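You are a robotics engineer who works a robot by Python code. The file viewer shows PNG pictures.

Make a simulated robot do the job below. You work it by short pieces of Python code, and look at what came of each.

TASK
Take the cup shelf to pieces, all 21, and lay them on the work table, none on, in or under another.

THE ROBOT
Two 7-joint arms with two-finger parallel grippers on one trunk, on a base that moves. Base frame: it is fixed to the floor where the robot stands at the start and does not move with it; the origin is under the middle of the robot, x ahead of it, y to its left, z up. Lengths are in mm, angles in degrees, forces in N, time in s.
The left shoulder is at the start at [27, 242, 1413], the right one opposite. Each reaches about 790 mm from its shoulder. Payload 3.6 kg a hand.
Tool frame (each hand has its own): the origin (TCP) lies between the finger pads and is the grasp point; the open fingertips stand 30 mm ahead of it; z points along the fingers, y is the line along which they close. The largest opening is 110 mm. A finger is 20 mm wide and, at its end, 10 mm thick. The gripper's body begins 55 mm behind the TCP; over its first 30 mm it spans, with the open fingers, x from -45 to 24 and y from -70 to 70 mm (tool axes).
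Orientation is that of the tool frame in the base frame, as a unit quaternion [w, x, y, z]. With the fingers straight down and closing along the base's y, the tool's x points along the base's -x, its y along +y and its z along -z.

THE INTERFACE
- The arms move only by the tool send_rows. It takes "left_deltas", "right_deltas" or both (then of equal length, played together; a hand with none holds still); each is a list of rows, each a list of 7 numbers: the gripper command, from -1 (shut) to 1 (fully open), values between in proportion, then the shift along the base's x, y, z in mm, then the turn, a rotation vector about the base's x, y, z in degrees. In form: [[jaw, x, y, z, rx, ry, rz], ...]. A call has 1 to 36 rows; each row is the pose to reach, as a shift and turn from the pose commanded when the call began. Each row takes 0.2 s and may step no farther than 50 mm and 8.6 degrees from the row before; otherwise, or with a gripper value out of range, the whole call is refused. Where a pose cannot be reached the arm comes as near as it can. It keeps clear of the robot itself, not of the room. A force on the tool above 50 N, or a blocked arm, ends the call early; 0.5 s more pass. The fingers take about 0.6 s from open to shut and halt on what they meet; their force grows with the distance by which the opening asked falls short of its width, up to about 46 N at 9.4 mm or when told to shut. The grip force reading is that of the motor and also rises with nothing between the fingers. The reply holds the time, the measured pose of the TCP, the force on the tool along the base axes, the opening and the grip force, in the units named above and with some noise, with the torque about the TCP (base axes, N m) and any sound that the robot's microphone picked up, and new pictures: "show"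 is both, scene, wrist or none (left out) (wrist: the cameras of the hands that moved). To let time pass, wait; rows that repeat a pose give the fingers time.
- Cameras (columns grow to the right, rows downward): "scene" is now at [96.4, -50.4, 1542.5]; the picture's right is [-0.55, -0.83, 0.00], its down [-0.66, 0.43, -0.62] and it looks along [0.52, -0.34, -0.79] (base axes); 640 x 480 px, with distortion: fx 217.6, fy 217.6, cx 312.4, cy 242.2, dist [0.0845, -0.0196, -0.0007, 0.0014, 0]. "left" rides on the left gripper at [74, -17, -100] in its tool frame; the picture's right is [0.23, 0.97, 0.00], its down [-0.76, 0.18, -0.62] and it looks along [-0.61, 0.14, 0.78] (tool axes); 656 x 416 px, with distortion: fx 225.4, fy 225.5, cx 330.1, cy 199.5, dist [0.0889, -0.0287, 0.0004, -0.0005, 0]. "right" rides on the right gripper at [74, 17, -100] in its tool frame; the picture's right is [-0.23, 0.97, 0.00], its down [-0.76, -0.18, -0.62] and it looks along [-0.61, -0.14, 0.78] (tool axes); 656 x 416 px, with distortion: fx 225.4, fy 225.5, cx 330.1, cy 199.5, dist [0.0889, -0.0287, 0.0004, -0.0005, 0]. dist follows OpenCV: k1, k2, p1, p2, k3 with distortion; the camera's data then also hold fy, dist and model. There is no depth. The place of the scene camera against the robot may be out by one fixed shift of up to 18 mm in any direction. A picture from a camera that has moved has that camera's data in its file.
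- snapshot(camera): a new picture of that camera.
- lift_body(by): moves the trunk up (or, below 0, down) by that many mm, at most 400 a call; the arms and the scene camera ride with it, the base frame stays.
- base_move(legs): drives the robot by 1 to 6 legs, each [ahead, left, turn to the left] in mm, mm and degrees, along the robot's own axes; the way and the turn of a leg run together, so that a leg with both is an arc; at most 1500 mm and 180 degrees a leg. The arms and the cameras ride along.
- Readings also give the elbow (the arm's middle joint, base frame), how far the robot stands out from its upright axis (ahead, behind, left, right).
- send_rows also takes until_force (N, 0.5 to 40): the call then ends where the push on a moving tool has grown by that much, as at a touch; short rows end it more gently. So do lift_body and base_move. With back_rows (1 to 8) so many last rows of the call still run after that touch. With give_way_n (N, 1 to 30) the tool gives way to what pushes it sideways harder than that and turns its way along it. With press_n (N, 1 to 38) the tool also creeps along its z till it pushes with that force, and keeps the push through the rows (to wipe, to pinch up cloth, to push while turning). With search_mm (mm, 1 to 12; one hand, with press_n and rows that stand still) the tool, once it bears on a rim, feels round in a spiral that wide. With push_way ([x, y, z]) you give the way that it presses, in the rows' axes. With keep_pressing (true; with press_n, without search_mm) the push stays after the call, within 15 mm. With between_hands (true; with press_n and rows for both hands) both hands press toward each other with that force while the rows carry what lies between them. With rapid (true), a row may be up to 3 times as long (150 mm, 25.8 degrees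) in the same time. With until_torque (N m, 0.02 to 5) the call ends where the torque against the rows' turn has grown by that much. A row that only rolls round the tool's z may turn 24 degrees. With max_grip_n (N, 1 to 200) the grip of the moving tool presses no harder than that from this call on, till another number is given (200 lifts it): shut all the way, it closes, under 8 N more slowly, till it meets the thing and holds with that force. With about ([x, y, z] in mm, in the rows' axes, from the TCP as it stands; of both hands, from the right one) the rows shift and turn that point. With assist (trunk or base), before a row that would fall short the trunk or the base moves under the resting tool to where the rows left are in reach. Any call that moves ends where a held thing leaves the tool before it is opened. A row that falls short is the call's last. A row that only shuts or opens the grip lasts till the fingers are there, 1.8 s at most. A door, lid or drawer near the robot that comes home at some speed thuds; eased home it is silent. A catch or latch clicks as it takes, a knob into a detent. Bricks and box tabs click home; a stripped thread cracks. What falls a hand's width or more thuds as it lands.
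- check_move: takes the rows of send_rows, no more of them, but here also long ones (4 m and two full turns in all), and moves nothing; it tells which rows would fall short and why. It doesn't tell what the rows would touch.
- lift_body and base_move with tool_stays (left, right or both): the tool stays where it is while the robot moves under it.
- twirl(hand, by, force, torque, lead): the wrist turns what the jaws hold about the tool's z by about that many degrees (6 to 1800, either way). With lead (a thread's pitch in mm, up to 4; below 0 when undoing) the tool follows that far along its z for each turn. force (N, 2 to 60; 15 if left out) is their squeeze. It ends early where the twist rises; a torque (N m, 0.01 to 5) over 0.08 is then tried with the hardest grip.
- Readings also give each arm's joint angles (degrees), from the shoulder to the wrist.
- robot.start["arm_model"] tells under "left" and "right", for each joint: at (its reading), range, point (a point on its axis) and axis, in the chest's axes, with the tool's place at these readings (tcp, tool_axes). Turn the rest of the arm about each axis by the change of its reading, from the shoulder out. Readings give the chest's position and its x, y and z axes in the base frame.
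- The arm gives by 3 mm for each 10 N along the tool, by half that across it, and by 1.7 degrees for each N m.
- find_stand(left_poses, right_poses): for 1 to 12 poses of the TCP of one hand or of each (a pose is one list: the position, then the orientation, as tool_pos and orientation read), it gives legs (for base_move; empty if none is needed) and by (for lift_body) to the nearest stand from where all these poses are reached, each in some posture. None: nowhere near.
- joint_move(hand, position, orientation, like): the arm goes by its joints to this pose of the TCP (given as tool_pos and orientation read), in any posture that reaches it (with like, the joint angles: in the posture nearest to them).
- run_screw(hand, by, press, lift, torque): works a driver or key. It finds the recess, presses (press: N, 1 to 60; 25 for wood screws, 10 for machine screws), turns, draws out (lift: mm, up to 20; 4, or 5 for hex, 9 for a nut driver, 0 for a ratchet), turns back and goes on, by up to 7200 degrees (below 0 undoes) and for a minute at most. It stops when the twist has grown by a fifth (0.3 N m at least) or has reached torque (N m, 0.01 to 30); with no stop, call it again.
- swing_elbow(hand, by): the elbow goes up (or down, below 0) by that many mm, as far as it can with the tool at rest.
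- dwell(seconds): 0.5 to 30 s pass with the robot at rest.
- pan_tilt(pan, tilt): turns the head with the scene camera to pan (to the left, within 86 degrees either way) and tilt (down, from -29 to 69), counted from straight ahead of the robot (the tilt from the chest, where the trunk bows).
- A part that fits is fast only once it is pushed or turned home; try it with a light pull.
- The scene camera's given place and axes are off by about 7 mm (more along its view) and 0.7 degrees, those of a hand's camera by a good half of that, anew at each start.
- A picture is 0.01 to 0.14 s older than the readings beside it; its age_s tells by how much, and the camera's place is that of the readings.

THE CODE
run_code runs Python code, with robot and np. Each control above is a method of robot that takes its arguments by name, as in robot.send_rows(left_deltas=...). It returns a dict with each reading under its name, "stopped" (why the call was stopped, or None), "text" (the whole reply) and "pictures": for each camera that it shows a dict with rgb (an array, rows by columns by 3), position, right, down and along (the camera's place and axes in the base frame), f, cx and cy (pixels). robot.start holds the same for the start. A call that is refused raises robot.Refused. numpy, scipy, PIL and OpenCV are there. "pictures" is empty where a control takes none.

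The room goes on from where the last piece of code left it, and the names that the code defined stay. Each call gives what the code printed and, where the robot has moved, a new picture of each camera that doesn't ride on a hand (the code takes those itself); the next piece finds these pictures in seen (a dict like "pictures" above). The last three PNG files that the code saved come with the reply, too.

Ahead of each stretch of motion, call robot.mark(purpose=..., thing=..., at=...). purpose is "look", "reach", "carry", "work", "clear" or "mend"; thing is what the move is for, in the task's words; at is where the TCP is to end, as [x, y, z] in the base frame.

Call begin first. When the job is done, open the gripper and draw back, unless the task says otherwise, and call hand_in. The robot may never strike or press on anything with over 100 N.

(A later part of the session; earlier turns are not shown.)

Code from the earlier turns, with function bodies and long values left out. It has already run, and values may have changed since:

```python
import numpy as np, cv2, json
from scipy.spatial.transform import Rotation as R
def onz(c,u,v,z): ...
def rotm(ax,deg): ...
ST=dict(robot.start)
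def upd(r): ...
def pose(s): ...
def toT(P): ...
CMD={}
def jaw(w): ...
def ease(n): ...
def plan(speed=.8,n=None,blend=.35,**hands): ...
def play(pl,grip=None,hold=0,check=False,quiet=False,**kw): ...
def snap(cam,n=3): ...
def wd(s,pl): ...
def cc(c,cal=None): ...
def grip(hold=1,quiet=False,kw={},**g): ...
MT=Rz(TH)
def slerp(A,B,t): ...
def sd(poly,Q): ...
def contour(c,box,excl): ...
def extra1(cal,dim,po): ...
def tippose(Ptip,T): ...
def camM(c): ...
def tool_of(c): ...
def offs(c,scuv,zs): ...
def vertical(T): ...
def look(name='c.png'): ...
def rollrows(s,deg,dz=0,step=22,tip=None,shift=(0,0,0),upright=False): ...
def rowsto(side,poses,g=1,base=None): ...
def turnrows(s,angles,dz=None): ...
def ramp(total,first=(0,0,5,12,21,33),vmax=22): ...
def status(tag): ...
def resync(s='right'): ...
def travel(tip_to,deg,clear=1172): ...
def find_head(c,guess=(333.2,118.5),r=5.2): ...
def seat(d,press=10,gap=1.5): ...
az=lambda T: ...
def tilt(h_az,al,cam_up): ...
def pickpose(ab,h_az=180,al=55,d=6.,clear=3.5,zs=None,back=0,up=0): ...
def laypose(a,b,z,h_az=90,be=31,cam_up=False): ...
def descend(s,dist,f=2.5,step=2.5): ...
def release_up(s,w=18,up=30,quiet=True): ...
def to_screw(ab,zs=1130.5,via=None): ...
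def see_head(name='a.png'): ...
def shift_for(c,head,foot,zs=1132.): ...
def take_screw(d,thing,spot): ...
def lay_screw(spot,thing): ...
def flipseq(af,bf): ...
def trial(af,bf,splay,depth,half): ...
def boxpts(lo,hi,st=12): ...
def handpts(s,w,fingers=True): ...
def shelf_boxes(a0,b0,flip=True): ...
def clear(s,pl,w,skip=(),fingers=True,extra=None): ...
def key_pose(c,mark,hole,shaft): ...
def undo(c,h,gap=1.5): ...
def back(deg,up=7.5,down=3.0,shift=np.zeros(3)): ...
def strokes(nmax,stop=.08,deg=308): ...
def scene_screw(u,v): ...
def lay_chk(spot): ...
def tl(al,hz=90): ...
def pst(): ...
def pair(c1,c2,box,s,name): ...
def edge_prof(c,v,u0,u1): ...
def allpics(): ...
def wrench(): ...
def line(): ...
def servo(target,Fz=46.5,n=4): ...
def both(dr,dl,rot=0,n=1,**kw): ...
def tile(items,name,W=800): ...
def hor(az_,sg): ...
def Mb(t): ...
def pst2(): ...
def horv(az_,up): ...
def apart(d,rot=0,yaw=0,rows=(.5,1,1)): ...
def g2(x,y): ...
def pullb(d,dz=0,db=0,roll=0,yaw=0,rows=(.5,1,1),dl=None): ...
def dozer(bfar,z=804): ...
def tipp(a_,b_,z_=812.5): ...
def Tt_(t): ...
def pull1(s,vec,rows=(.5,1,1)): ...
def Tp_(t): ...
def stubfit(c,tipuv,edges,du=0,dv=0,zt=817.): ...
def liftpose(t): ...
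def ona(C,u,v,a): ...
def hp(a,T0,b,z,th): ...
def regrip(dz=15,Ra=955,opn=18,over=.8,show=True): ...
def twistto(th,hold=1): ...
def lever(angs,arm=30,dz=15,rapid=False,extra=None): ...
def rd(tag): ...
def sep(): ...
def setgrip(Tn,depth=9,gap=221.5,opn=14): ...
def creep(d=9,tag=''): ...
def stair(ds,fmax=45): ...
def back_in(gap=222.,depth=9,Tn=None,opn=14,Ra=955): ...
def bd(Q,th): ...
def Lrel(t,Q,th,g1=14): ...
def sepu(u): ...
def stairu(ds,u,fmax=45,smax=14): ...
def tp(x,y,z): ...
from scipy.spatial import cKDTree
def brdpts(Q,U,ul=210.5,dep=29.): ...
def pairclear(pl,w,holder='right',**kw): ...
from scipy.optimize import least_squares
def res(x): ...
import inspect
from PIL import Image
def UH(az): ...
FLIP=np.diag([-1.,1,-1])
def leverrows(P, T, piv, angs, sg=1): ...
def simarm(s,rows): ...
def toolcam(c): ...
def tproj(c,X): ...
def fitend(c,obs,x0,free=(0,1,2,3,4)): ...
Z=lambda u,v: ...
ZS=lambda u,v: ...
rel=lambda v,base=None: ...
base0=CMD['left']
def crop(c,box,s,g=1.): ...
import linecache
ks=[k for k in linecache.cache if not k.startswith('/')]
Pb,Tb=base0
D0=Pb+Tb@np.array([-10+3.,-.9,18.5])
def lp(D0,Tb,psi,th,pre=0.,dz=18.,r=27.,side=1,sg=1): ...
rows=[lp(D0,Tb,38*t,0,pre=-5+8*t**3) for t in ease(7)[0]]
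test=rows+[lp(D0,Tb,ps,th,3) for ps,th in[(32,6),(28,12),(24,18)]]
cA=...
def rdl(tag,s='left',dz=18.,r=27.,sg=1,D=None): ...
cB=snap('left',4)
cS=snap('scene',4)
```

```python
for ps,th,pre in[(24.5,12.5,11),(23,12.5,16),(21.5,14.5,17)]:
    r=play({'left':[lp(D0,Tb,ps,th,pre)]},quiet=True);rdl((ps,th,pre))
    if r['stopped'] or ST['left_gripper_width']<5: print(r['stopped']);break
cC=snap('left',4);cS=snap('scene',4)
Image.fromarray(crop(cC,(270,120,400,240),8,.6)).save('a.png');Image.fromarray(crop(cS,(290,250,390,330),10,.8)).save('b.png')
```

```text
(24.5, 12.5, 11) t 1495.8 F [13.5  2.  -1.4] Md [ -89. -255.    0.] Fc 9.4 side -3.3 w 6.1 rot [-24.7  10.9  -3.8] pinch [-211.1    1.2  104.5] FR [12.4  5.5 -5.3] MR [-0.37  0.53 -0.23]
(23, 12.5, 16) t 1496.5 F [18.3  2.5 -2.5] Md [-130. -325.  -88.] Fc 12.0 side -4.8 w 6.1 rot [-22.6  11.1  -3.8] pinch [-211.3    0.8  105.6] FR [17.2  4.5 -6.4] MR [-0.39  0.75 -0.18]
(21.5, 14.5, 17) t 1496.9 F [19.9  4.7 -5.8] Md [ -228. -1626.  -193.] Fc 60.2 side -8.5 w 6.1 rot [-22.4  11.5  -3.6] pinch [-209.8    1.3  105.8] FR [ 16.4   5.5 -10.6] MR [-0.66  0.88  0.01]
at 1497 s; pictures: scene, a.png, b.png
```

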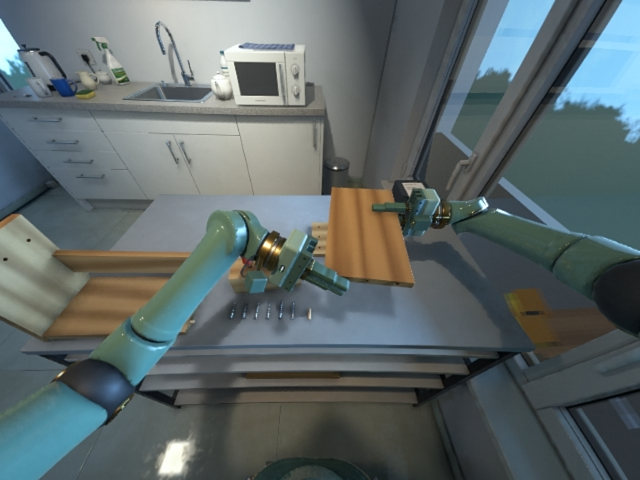

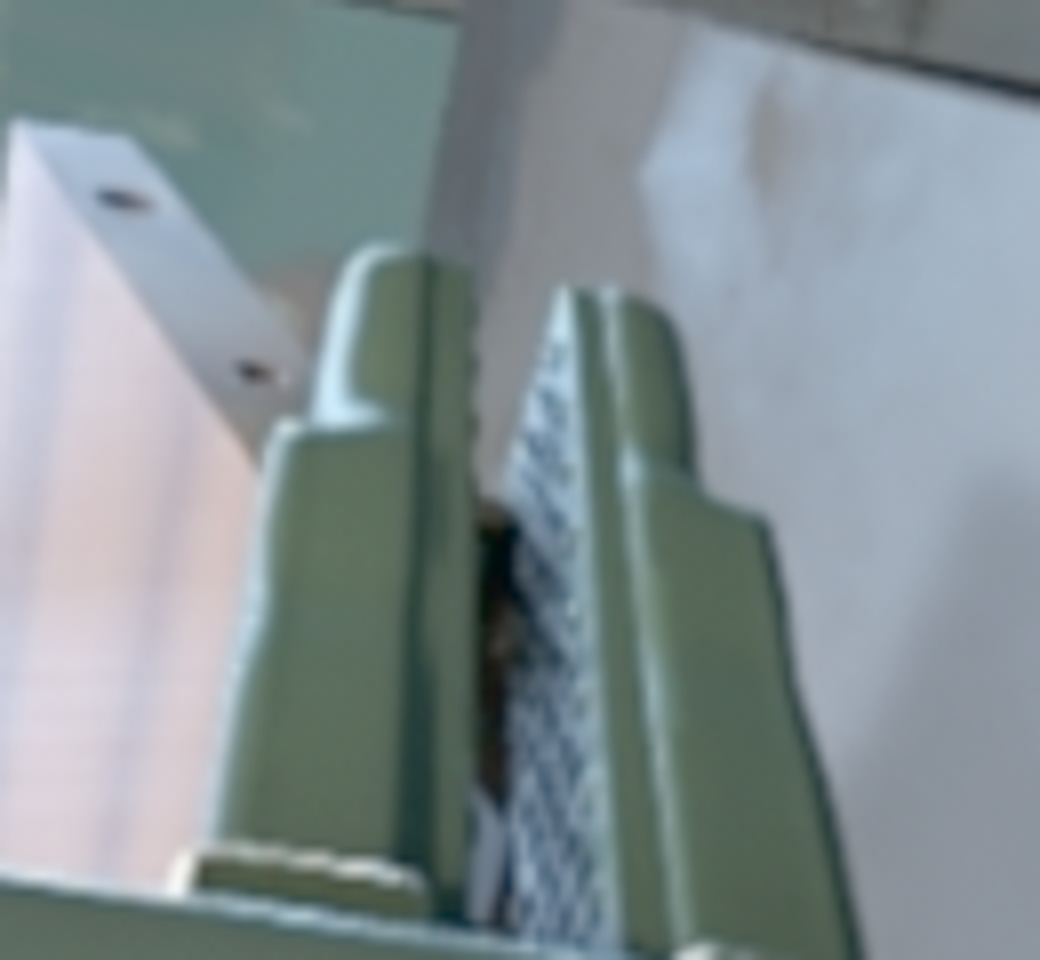

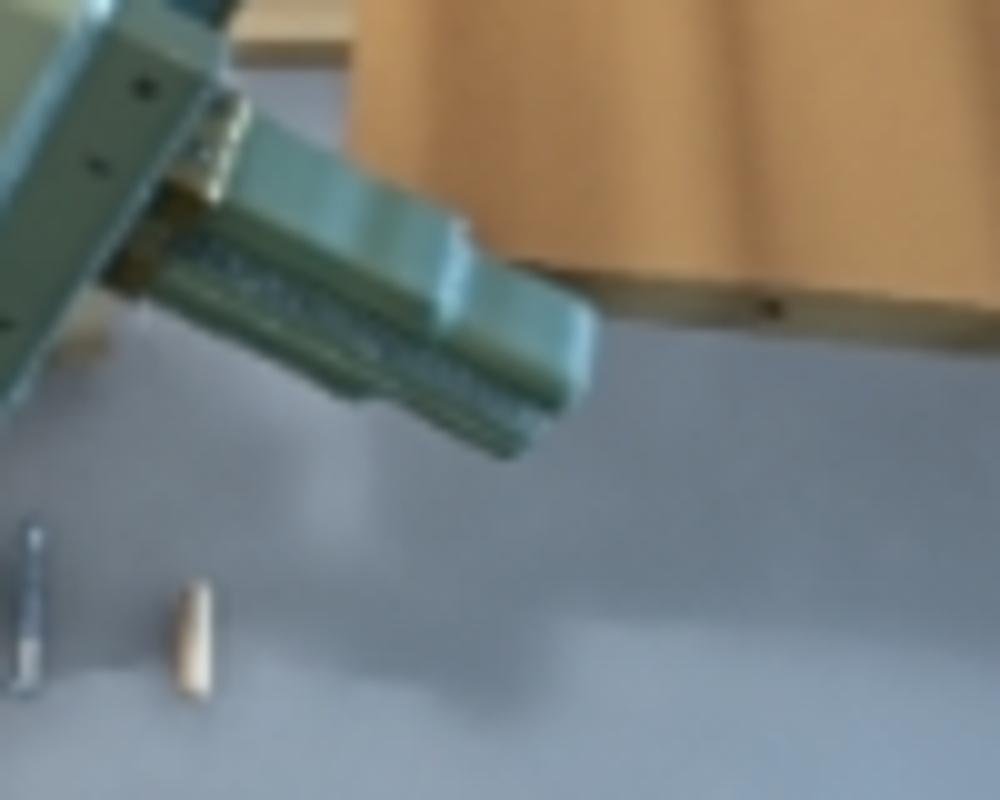

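```python
upd(robot.dwell(seconds=.5));rdl('dwell')
for ps,th,pre in[(20.5,16.5,17),(19.5,18.5,17),(18.5,20.5,17)]:
    r=play({'left':[lp(D0,Tb,ps,th,pre)]},quiet=True);rdl((ps,th,pre))
    if r['stopped'] or ST['left_gripper_width']<5: print(r['stopped']);break
cC=snap('left',4);cS=snap('scene',4)
Image.fromarray(crop(cC,(270,120,400,240),8,.6)).save('a.png');Image.fromarray(crop(cS,(290,250,390,330),10,.8)).save('b.png')
```

```text
dwell t 1497.4 F [20.4  2.7 -3.6] Md [-103. -583. -116.] Fc 21.6 side -3.8 w 6.1 rot [-21.7  12.1  -3.7] pinch [-209.6    2.3  107.7] FR [17.3  5.8 -8.6] MR [-0.46  0.66 -0.14]
(20.5, 16.5, 17) t 1497.9 F [17.3  4.  -4.2] Md [ -338. -1143.  -172.] Fc 42.3 side -12.5 w 6.1 rot [-21.1  12.9  -3.6] pinch [-209.3    2.2  108.4] FR [15.8  5.  -9.3] MR [-0.67  0.81  0.1 ]
(19.5, 18.5, 17) t 1498.4 F [18.3  3.5 -6.3] Md [ -338. -1182.   -52.] Fc 43.8 side -12.5 w 6.0 rot [-20.5  15.1  -3.6] pinch [-208.4    2.5  109.1] FR [ 16.7   5.5 -12. ] MR [-0.7   0.46  0.02]
(18.5, 20.5, 17) t 1499.0 F [18.7  3.3 -3.6] Md [-330. -785. -122.] Fc 29.1 side -12.2 w 6.1 rot [-19.3  17.3  -4.1] pinch [-208.9    3.   109.7] FR [ 17.    5.8 -10.1] MR [-0.64  0.59 -0.07]
at 1499 s; pictures: scene, a.png, b.png
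```

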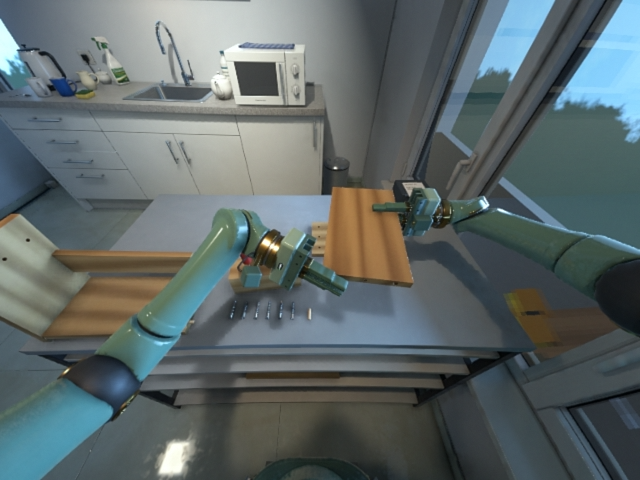

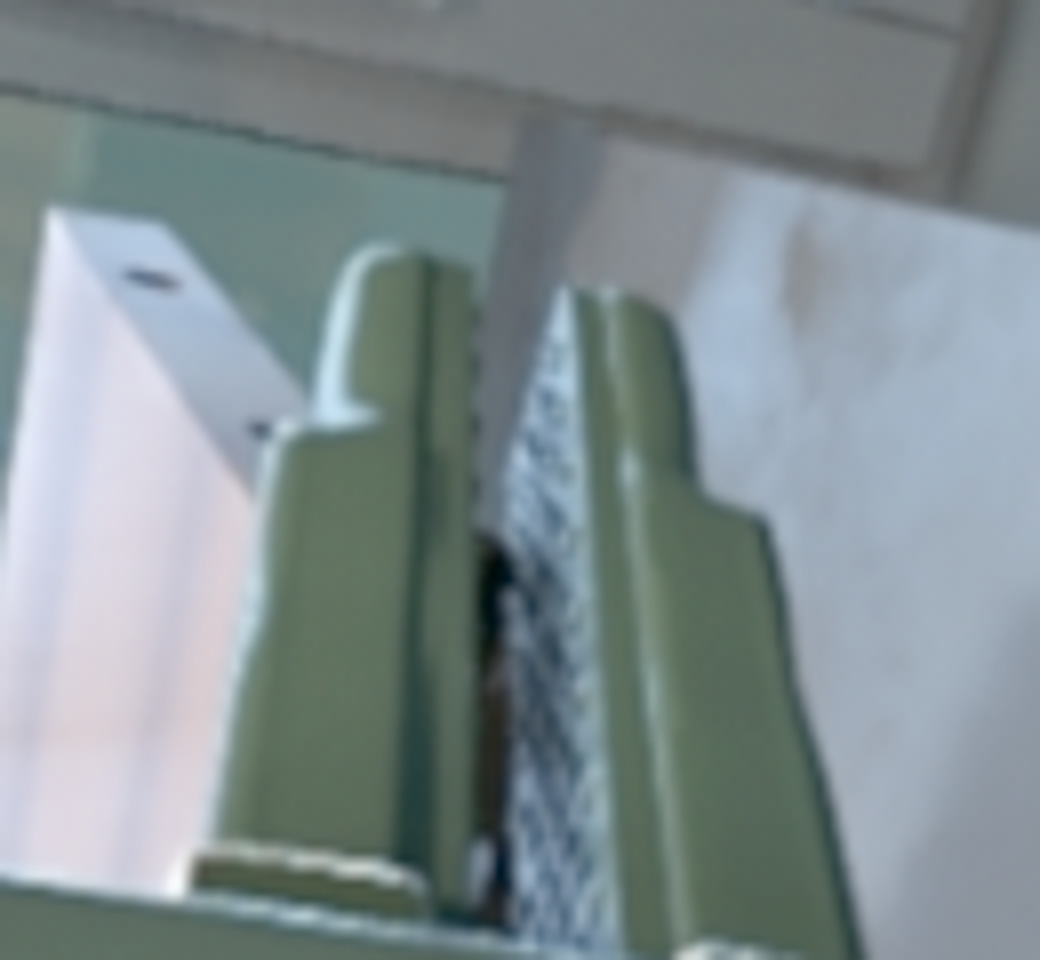

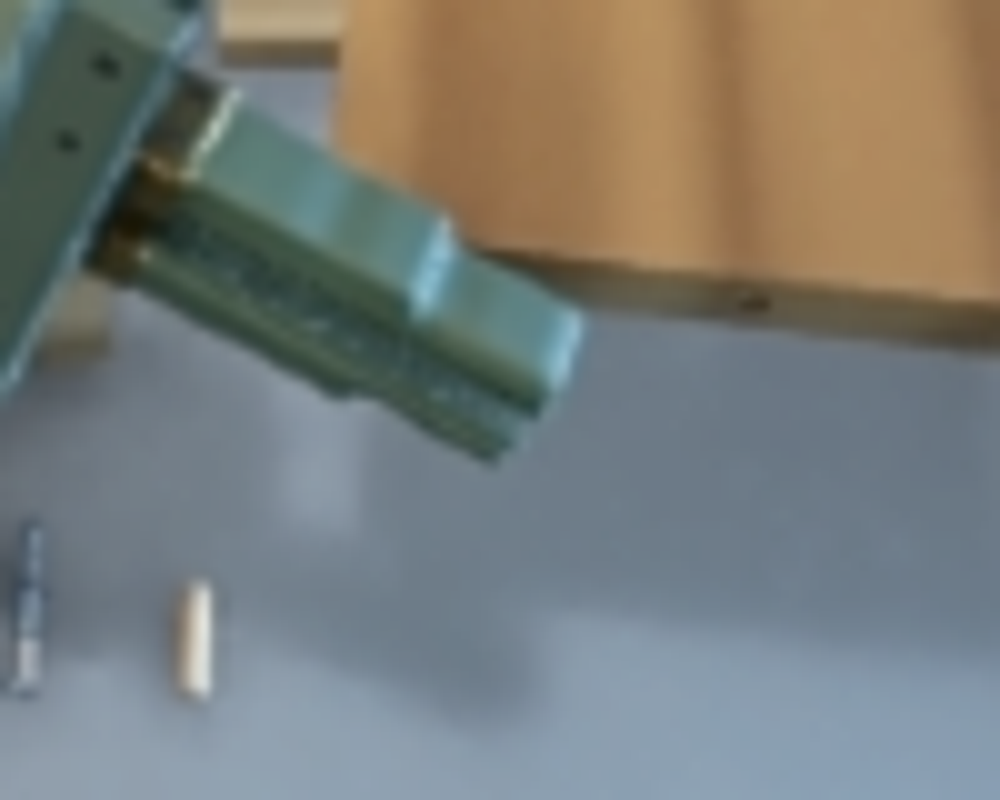

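```python
robot.mark(purpose='reach',thing='dowel',at=lp(D0,Tb,38,0,-3)[0].round().tolist())
rows=[lp(D0,Tb,*x) for x in[(18.5,19,11),(20,17,4),(23,13,-1),(28,8,-3),(34,3,-3),(38,0,-3)]]
r=play({'left':rows},grip={'left':[jaw(9),jaw(14),jaw(17)]},quiet=True,hold=1);print(r['stopped']);rdl('back');pst2()
cC=snap('left',5);cS=snap('scene',4)
Image.fromarray(np.concatenate([crop(cA,(310,160,350,215),14,.5),crop(cC,(310,160,350,215),14,.5)],1)).save('a.png')
Image.fromarray(cS['rgb'][180:400,240:480]).resize((1200,1100),Image.BICUBIC).save('b.png')
```

```text
None
back t 1500.5 F [-0.2  0.8 -1. ] Md [ 16.  11. -47.] Fc -0.4 side 0.6 w 17.4 rot [-37.5   0.1  -0.6] pinch [-209.8    2.6  106.4] FR [ 0.6  4.6 -1.4] MR [-0.24 -0.09 -0.17]
L [ 702.7   15.2 1027.7] cmd [ 701.9   13.6 1027.6] dR [ 0.1 -0.1 -0.1] F [-1.2  0.3  0. ] M [-0.04 -0.    0.03] w 17.4
R [ 832.2  229.9 1019.5] cmd [ 830.6  228.7 1020. ] dR [ 0.4  0.4 -0.4] F [ 1.4  0.6 -4.6] M [ 0.16 -0.25  0.09] w 16.1
at 1500 s; pictures: scene, a.png, b.png
```

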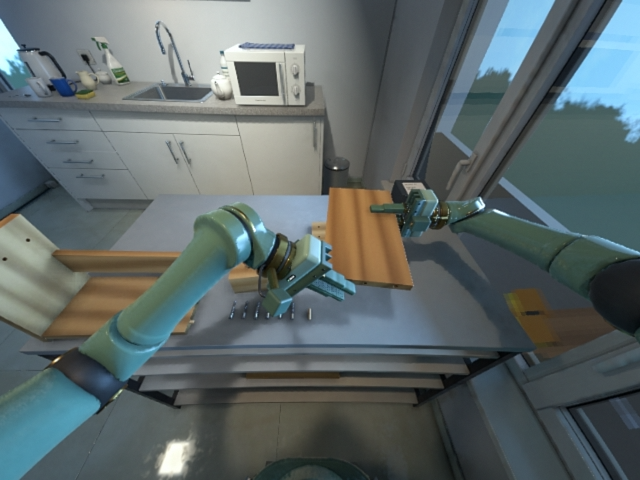

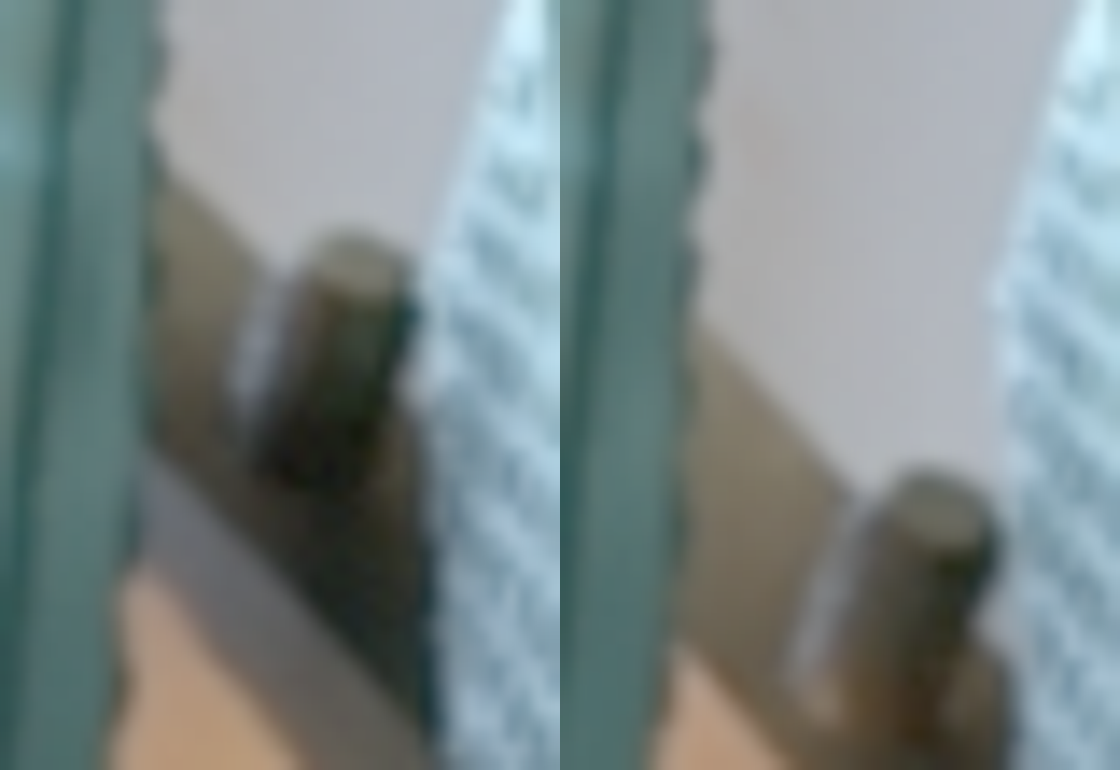

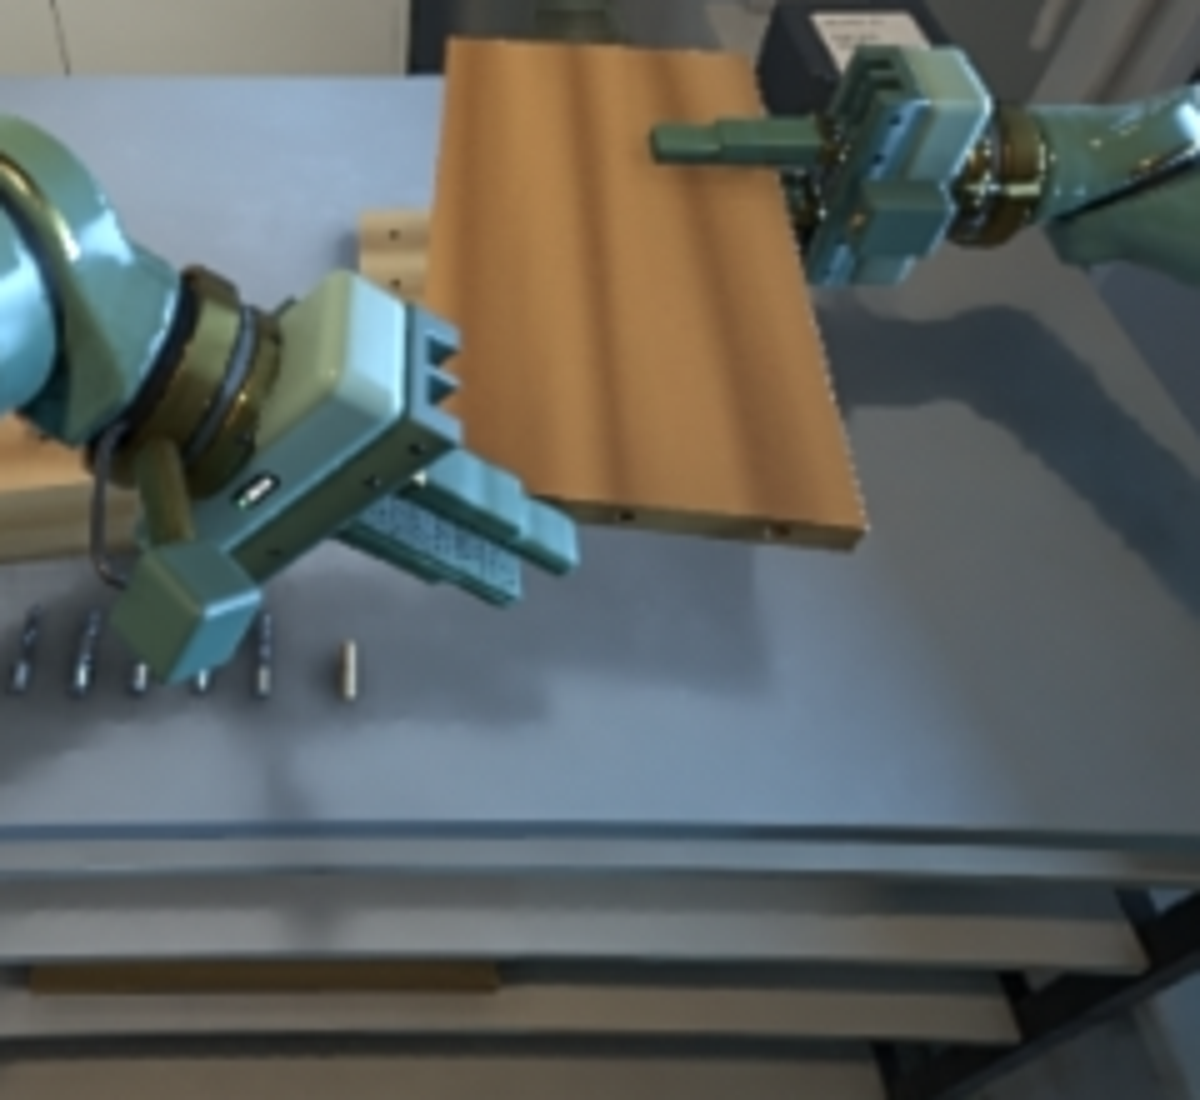

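```python
CS=cc(cS);Qm,Um=pose('right')
old=dict(NLc=(889,533),FRc=(437,44),NRc=(738,54));new=dict(NLc=(866,527),FRc=(447,39),NRc=(751,57))
A=np.array([Um.T@(onz(CS,*ZS(*old[k]),1027.)-Qm) for k in old])[:,[0,2]]-[0,8];B=np.array([Um.T@(onz(CS,*ZS(*new[k]),1027.)-Qm) for k in old])[:,[0,2]]-[0,8]
def rig2(A,B):
    a,b=A-A.mean(0),B-B.mean(0);th=np.arctan2((a[:,0]*b[:,1]-a[:,1]*b[:,0]).sum(),(a*b).sum());Rm=np.array([[np.cos(th),-np.sin(th)],[np.sin(th),np.cos(th)]]);return np.degrees(th),Rm,B.mean(0)-Rm@A.mean(0)
th,Rm,t=rig2(A,B);print(th,t,(A@Rm.T+t-B).round(1));print('dowel moves by',Rm@[-210.5,103]+t-[-210.5,103])
print(tproj(cC,[[-13,0,18],[-13+11.2,0,18+3],[-13,0,14]]).round(1))
Image.fromarray(crop(cC,(230,110,400,240),7,.7)).save('a.png')
Image.fromarray(crop(snap('right',3),(200,0,450,300),4,.7)).save('b.png')
```

```text
-2.3898949559356324 [ 0.39 -2.1 ] [[-2.4 -0.2]
 [ 0.5 -0.5]
 [ 1.8  0.6]]
dowel moves by [4.87 6.59]
[[326.1 195. ]
 [329.7 179. ]
 [326.  198.7]]
at 1500 s; pictures: a.png, b.png
```

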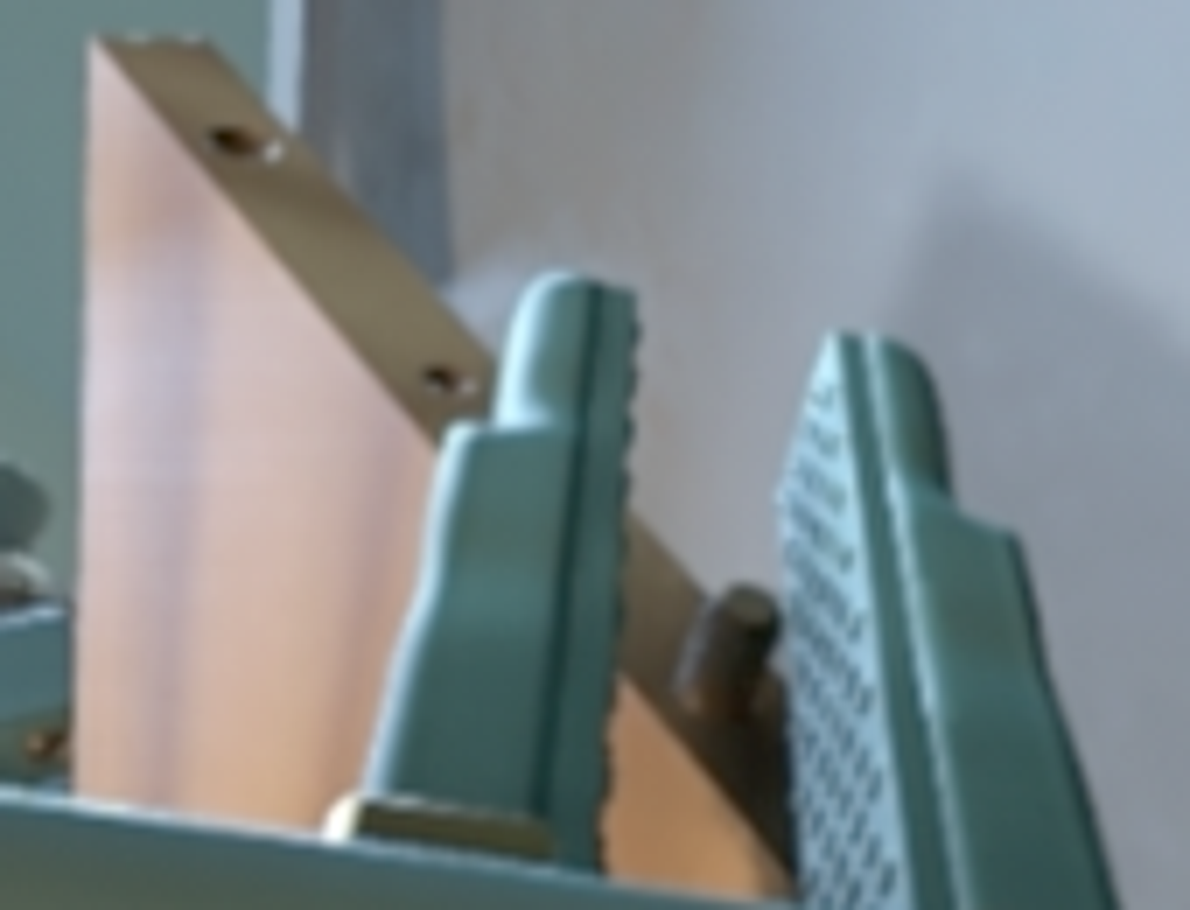

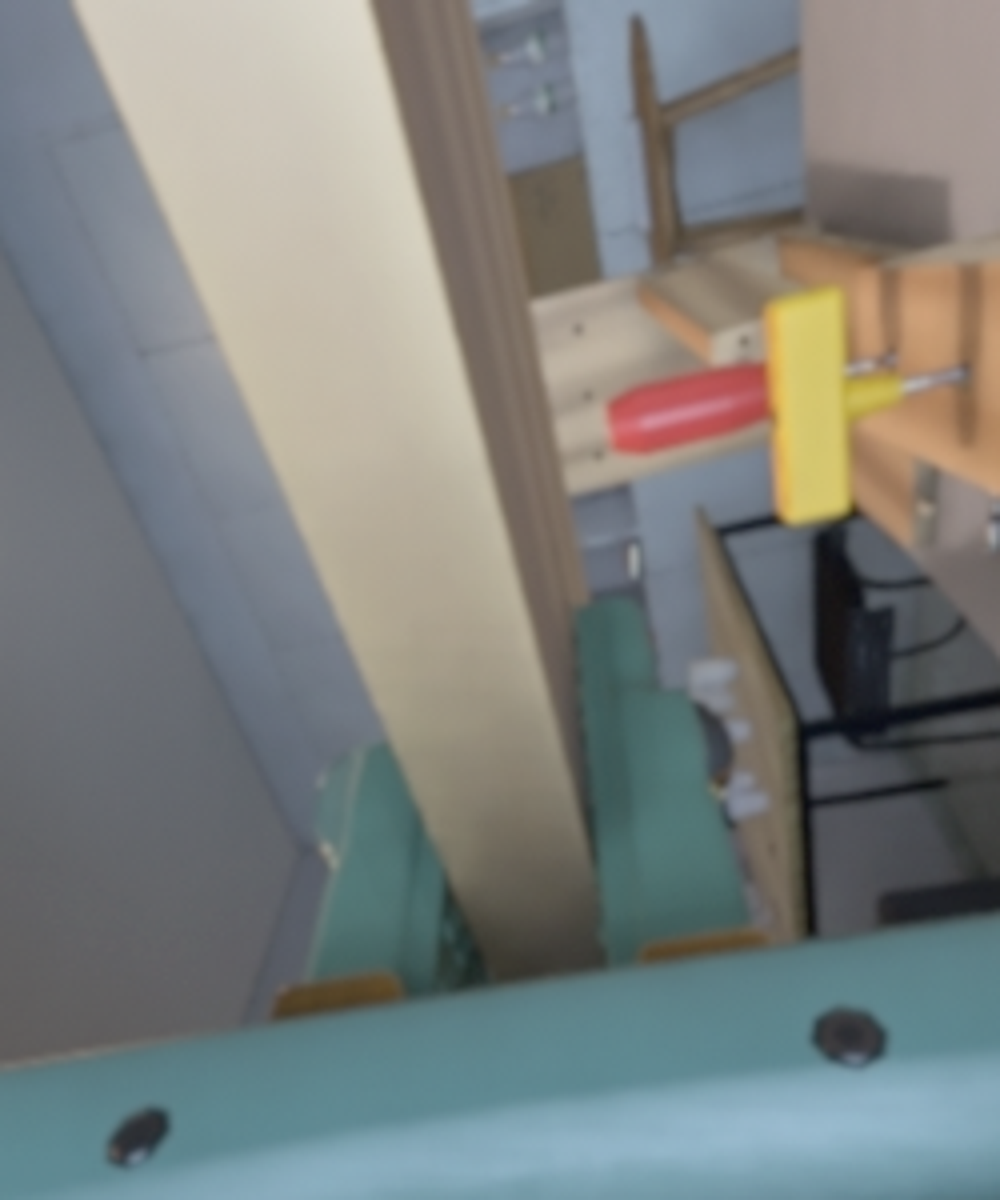

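```python
def fitE(c,obs,p0,E0,L0=10.,wr=.25,wL=0.02,wp=0.0):
    """E0: end frame in tool axes (out,y,along); obs: ([x,y,z] or ('tip',dx,y,z), pixel)"""
    def f(x):
        E=R.from_rotvec(np.radians(x[3:6])).as_matrix()@E0
        X=np.array([E@(np.array(o[0][1:],float)+[x[6],0,0] if o[0][0]=='tip' else np.array(o[0],float)) for o in obs])+x[:3]
        return np.r_[(tproj(c,X)-np.array([o[1] for o in obs])).ravel(),x[3:6]*wr,(x[6]-L0)*wL,(x[:3]-p0)*wp]
    s=least_squares(f,np.r_[p0,0,0,0,L0]);x=s.x
    print('p',x[:3].round(1),'rot',x[3:6].round(1),'L %.1f'%x[6],'res',s.fun[:2*len(obs)].round(1))
    return x[:3],R.from_rotvec(np.radians(x[3:6])).as_matrix()@E0,x[6]
ZZ=lambda box,s:(lambda u,v:(box[0]+(u+.5)/s-.5,box[1]+(v+.5)/s-.5))
Z=ZZ((230,110),7)
Tb2=rotm([0,0,1],-2.5)@Tb
obs=[([0,0,0],Z(724,698)),(('tip',0,0,0),Z(748,603)),([0,0,51],Z(446,379)),([0,0,102],Z(240,140)),([0,-8,132],Z(93,38)),([0,8,132],Z(208,41))]
p,E,L=fitE(cC,obs,np.array([-18,5,12.]),cC['tool'][1].T@Tb2)
Pc,Tc=CMD['left'];print(Tb.T@(Pc+Tc@p-D0))
```

```text
p [-9.3  3.5  0.5] rot [-2.9 -1.2 -1. ] L 10.6 res [-0.4 -0.2  0.4  0.1 -0.1 -0.2  0.7  1.  -0.9 -0.1  0.4 -0.6]
[  3.74  -8.01 -15.94]
at 1500 s; pictures: none, as the robot has not moved
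```

```python
p,E,L=fitE(cC,obs,np.array([-17.9,4.9,11.7]),cC['tool'][1].T@Tb2,wp=.4)
D1=Pc+Tc@p;print(Tb.T@(D1-D0))
rows=[lp(D1,Tb2,38,0,x) for x in(-4,0,1.5)]
robot.mark(purpose='reach',thing='dowel',at=rows[-1][0].round().tolist())
seq_=[46,54.5,63,68,63,54.5,46,37.5,29,20.5,12,4,-2,4,12,20.5,29,37.5,46,54.5,63,68,63,54.5,46,38]
tw=[lp(D1,Tb2,ps,0,-min(8,2.7*(i+1))) for i,ps in enumerate(seq_)]
tw=[(p_-Tb2[:,2]*min(2,.7*(i+1)),t_) for i,(p_,t_) in enumerate(tw)]
print(play({'left':rows+tw},check=True))
H=handpts('left',6,fingers=False);Bp=brdpts(*CMD['right'])
print(min(cKDTree(Bp).query(H@t_.T+p_)[0].min() for p_,t_ in tw))
```

```text
p [-17.1   5.   10.2] rot [-0.9  0.3  0.8] L 11.4 res [-1.  -0.9  0.3  0.1  0.6  0.6  1.1  1.4 -0.8 -0.3 -0.2 -0.9]
[-4.14 -0.85 -9.28]
every row is in reach
55.2511842632414
at 1500 s; pictures: scene
```

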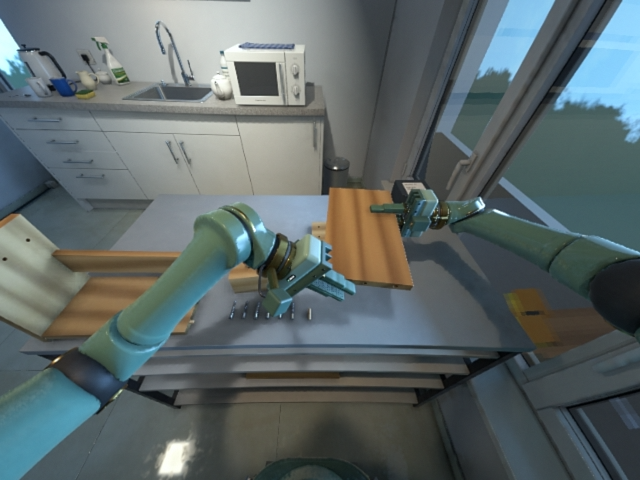

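```python
r=play({'left':rows},grip={'left':[jaw(17),jaw(16),jaw(15)]},quiet=True,hold=1);rdl('in');cA=snap('left',4)
r=grip(left=-1,quiet=True);rdl('shut');c1=snap('left',4)
robot.mark(purpose='work',thing='dowel',at=tw[-1][0].round().tolist())
for a_,b_ in[(0,4),(4,13),(13,22),(22,26)]:
    r=play({'left':tw[a_:b_]},quiet=True);rdl(seq_[b_-1])
    if r['stopped'] or ST['left_gripper_width']<5: print(r['stopped']);break
c2=snap('left',4)
Image.fromarray(np.concatenate([crop(c,(312,160,348,215),12,.5) for c in(cA,c1,c2)],1)).save('a.png')
```

```text
in t 1501.3 F [ 0.6  0.2 -1.4] Md [ -3. -23.  10.] Fc 0.8 side -0.1 w 15.0 rot [-37.6   2.6  -0.1] pinch [-202.5    0.7  114.1] FR [ 0.1  5.1 -0.7] MR [-0.32 -0.03 -0.35]
shut t 1501.9 F [ 2.5  0.6 -0.7] Md [ 41. -37.  47.] Fc 1.4 side 1.5 w 6.2 rot [-37.8   2.3   0.1] pinch [-202.5    2.2  113.8] FR [ 2.3  4.7 -0.6] MR [-0.25  0.1  -0.21]
68 t 1503.2 F [-11.9  -3.7   2.3] Md [ 24.  56. -36.] Fc -2.1 side 0.9 w 6.2 rot [-67.3   2.5   2.2] pinch [-201.7    2.1  115.5] FR [-11.1   4.6   4. ] MR [-0.23 -0.37 -0.23]
-2 t 1505.5 F [-11.5  -0.8   4.7] Md [-43.  15.  54.] Fc -0.6 side -1.6 w 6.2 rot [ 1.9  2.4 -0.8] pinch [-203.8    0.   114.6] FR [-10.5   5.3   4.6] MR [-0.44 -0.24 -0.34]
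68 t 1507.7 F [-9.2 -4.7  1.2] Md [30. 35.  5.] Fc -1.3 side 1.1 w 6.2 rot [-67.6   2.4   0.8] pinch [-204.9   -3.4  116.6] FR [-8.7  6.9  4.6] MR [-0.39 -0.01 -0.57]
38 t 1509.0 F [-6.7 -2.9  1.7] Md [-80.  -4.  70.] Fc 0.2 side -3.0 w 6.2 rot [-38.3   2.3   0.2] pinch [-205.3   -3.3  115.4] FR [-7.6  6.3  3.7] MR [-0.45 -0.17 -0.49]
at 1509 s; pictures: scene, a.png
```

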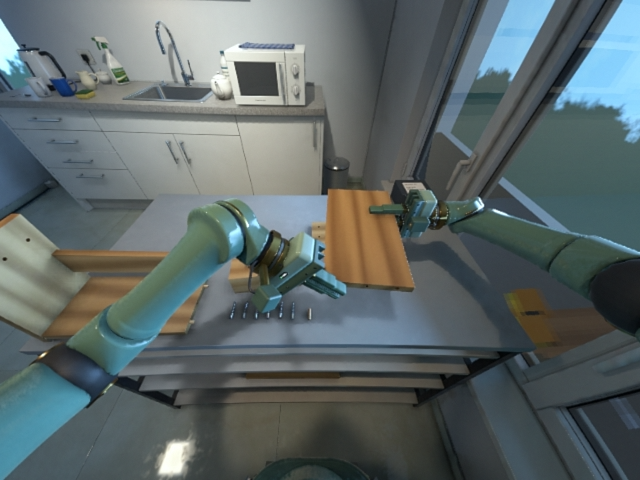

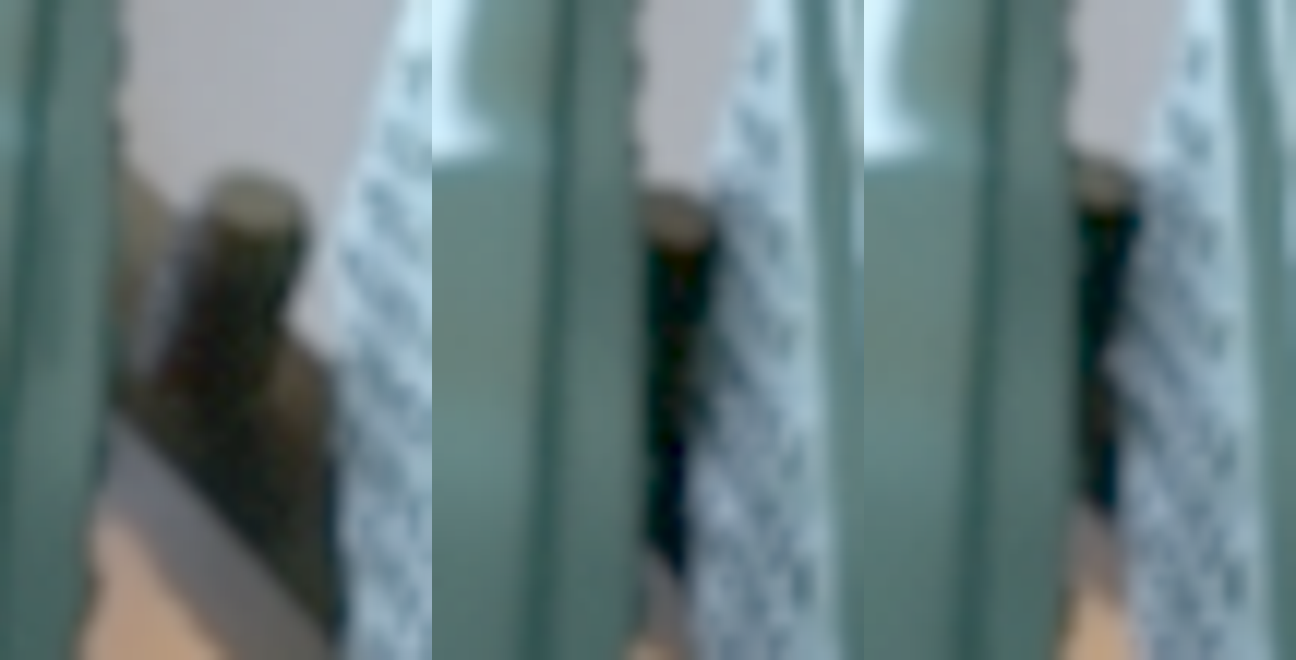

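```python
robot.mark(purpose='clear',thing='dowel',at=lp(D1,Tb2,38,0,-3)[0].round().tolist())
r=play({'left':[lp(D1,Tb2,38,0,x) for x in(-4,-2,-2)]},grip={'left':[jaw(10),jaw(16),jaw(18)]},quiet=True,hold=1);rdl('open');c3=snap('left',5)
Image.fromarray(np.concatenate([crop(c,(312,160,348,215),14,.5) for c in(cA,c3)],1)).save('a.png')
```

```text
open t 1510.3 F [ 0.2 -0.8 -0.1] Md [-18. -16.  -3.] Fc 0.6 side -0.6 w 17.9 rot [-37.7   2.4  -0.1] pinch [-205.6    1.5  113.8] FR [ 0.1  5.7 -0.3] MR [-0.31 -0.01 -0.31]
at 1510 s; pictures: scene, a.png
```

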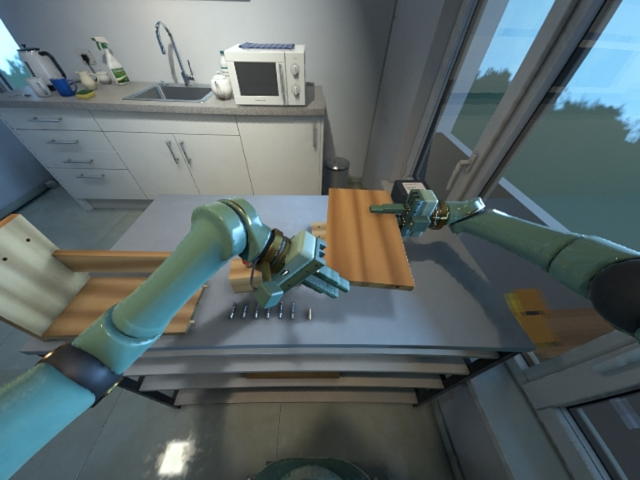

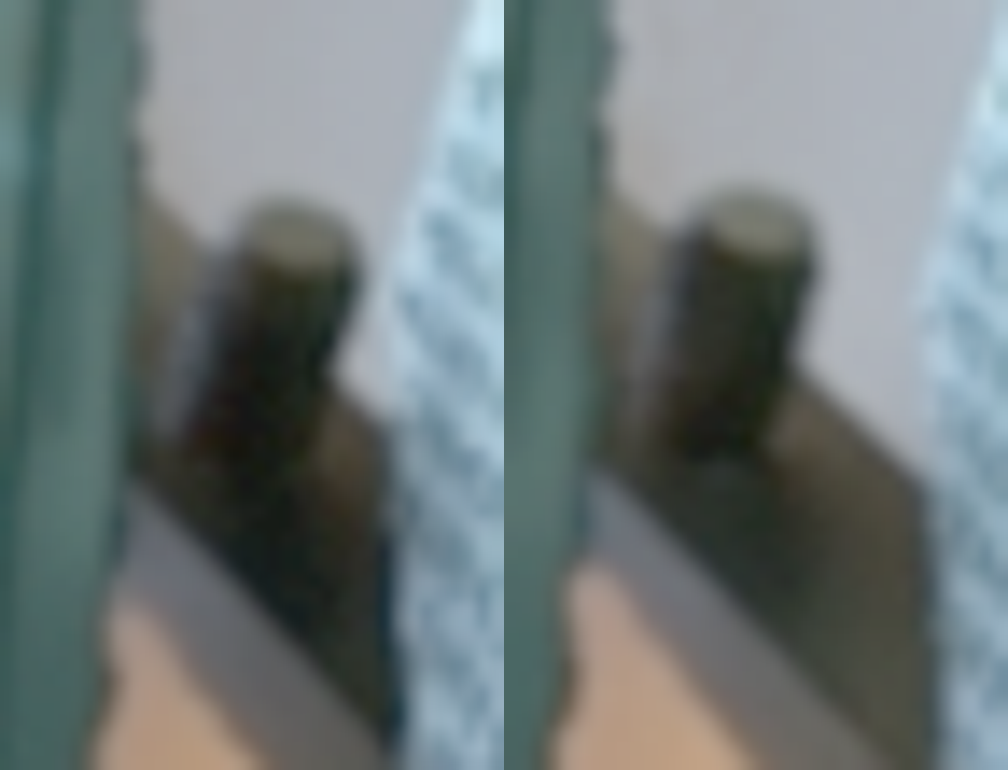

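```python
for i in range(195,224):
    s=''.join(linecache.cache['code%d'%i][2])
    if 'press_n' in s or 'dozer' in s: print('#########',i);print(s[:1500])
CS=cc(c_:=snap('scene',5));Image.fromarray(crop(c_,(200,170,500,380),4,.9)).save('a.png')
```

```text
at 1510 s; pictures: a.png
```

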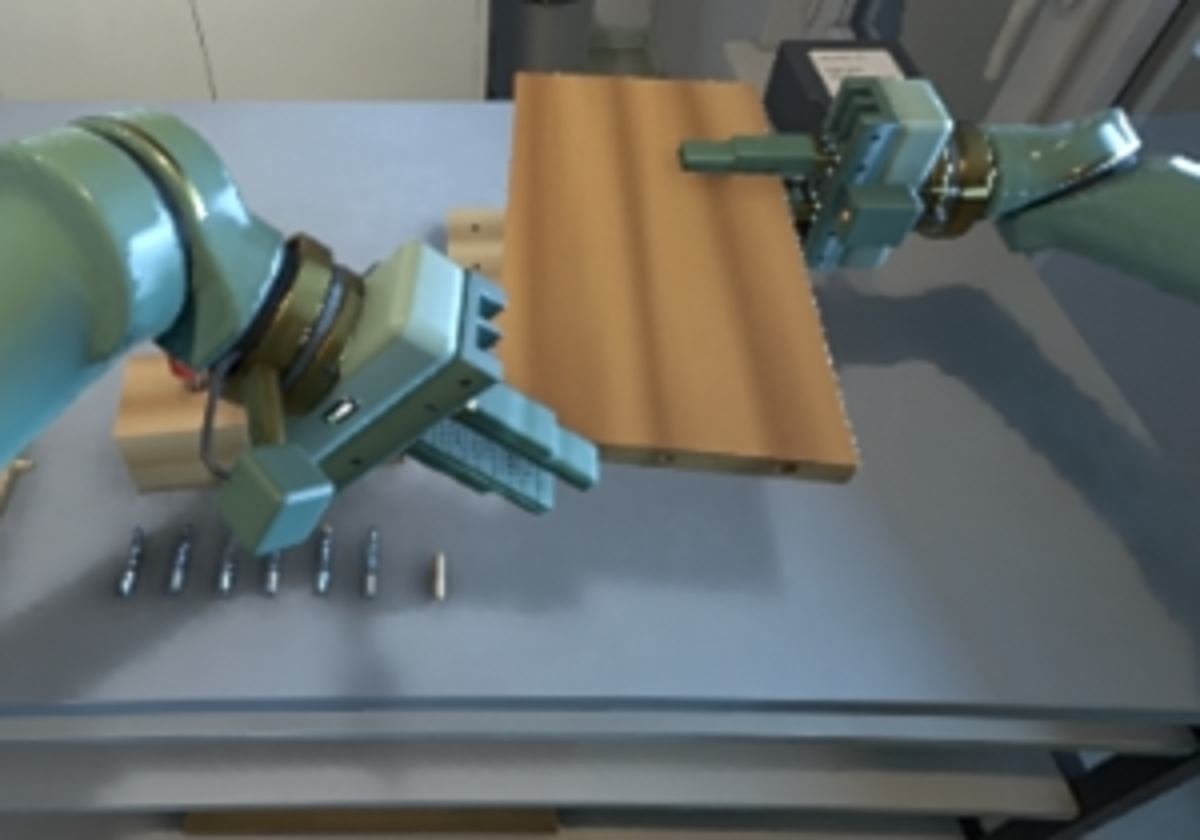

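```python
Q,U=CMD['right'];dl=MT@np.array([10,-125,30.])
xb=-Tb2[:,0];zb=Tb2[:,2]
Pg=D1+dl+xb*166+zb*3
P,T=CMD['left']
pl=plan(left=[(P-xb*22-T[:,2]*20,T),(D1-xb*48-zb*80+dl*.45+[0,0,12],slerp(T,Tb2,.7)),(Pg-zb*80-xb*40,Tb2),(Pg-zb*68,Tb2)],right=[(Q+dl*.02,U),(Q+dl*.35,U),(Q+dl*.95,U),(Q+dl,U)],speed=.9)
Ub=lambda U:rotm([0,0,1],-2.5)@U
plb={'left':pl['left'],'right':[(q,Ub(u)) for q,u in pl['right']]}
print(toT(Pg).round(),len(pl['left']),play(pl,check=True),clear('left',pl['left'],40,skip=('B1',)));print(pairclear(plb,30))
```

```text
[ 734.   71. 1046.] 10 every row is in reach {'driver': (37, 9)}
[(3, 212), (11, 215), (15, 218), (19, 222), (27, 226), (26, 230), (25, 234), (22, 237), (15, 240), (12, 241)]
at 1510 s; pictures: scene
```

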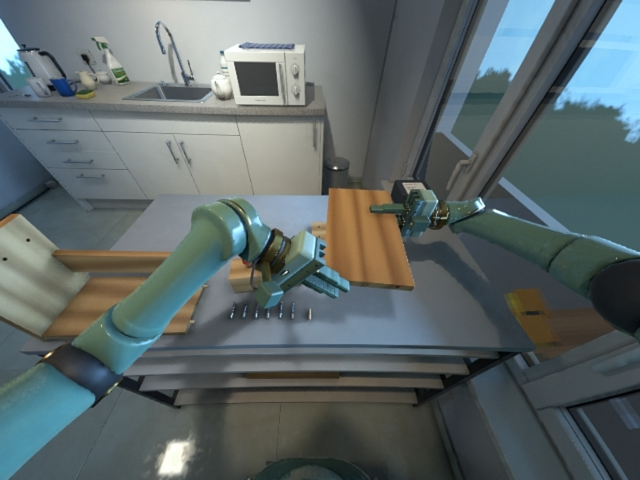

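```python
robot.mark(purpose='reach',thing='upper board',at=Pg.round().tolist())
r=play(pl,grip={'left':jaw(36)},quiet=True,hold=1);print(r['stopped']);pst2()
cA=snap('left',3);cS=snap('scene',4)
Image.fromarray(crop(cA,(180,0,480,300),4,.7)).save('a.png');Image.fromarray(crop(cS,(200,170,500,380),4,.9)).save('b.png')
```

```text
None
L [ 666.9   78.3 1047. ] cmd [ 666.    76.2 1046.5] dR [ 0.1  0.1 -0.1] F [0.5 0.1 0.3] M [ 0.02  0.01 -0.01] w 36.1
R [ 840.7  104.3 1048.2] cmd [ 840.6  103.7 1050. ] dR [ 0.5  0.5 -0.6] F [ 0.2 -1.5 -5.1] M [ 0.28 -0.3   0.  ] w 16.1
at 1513 s; pictures: scene, a.png, b.png
```

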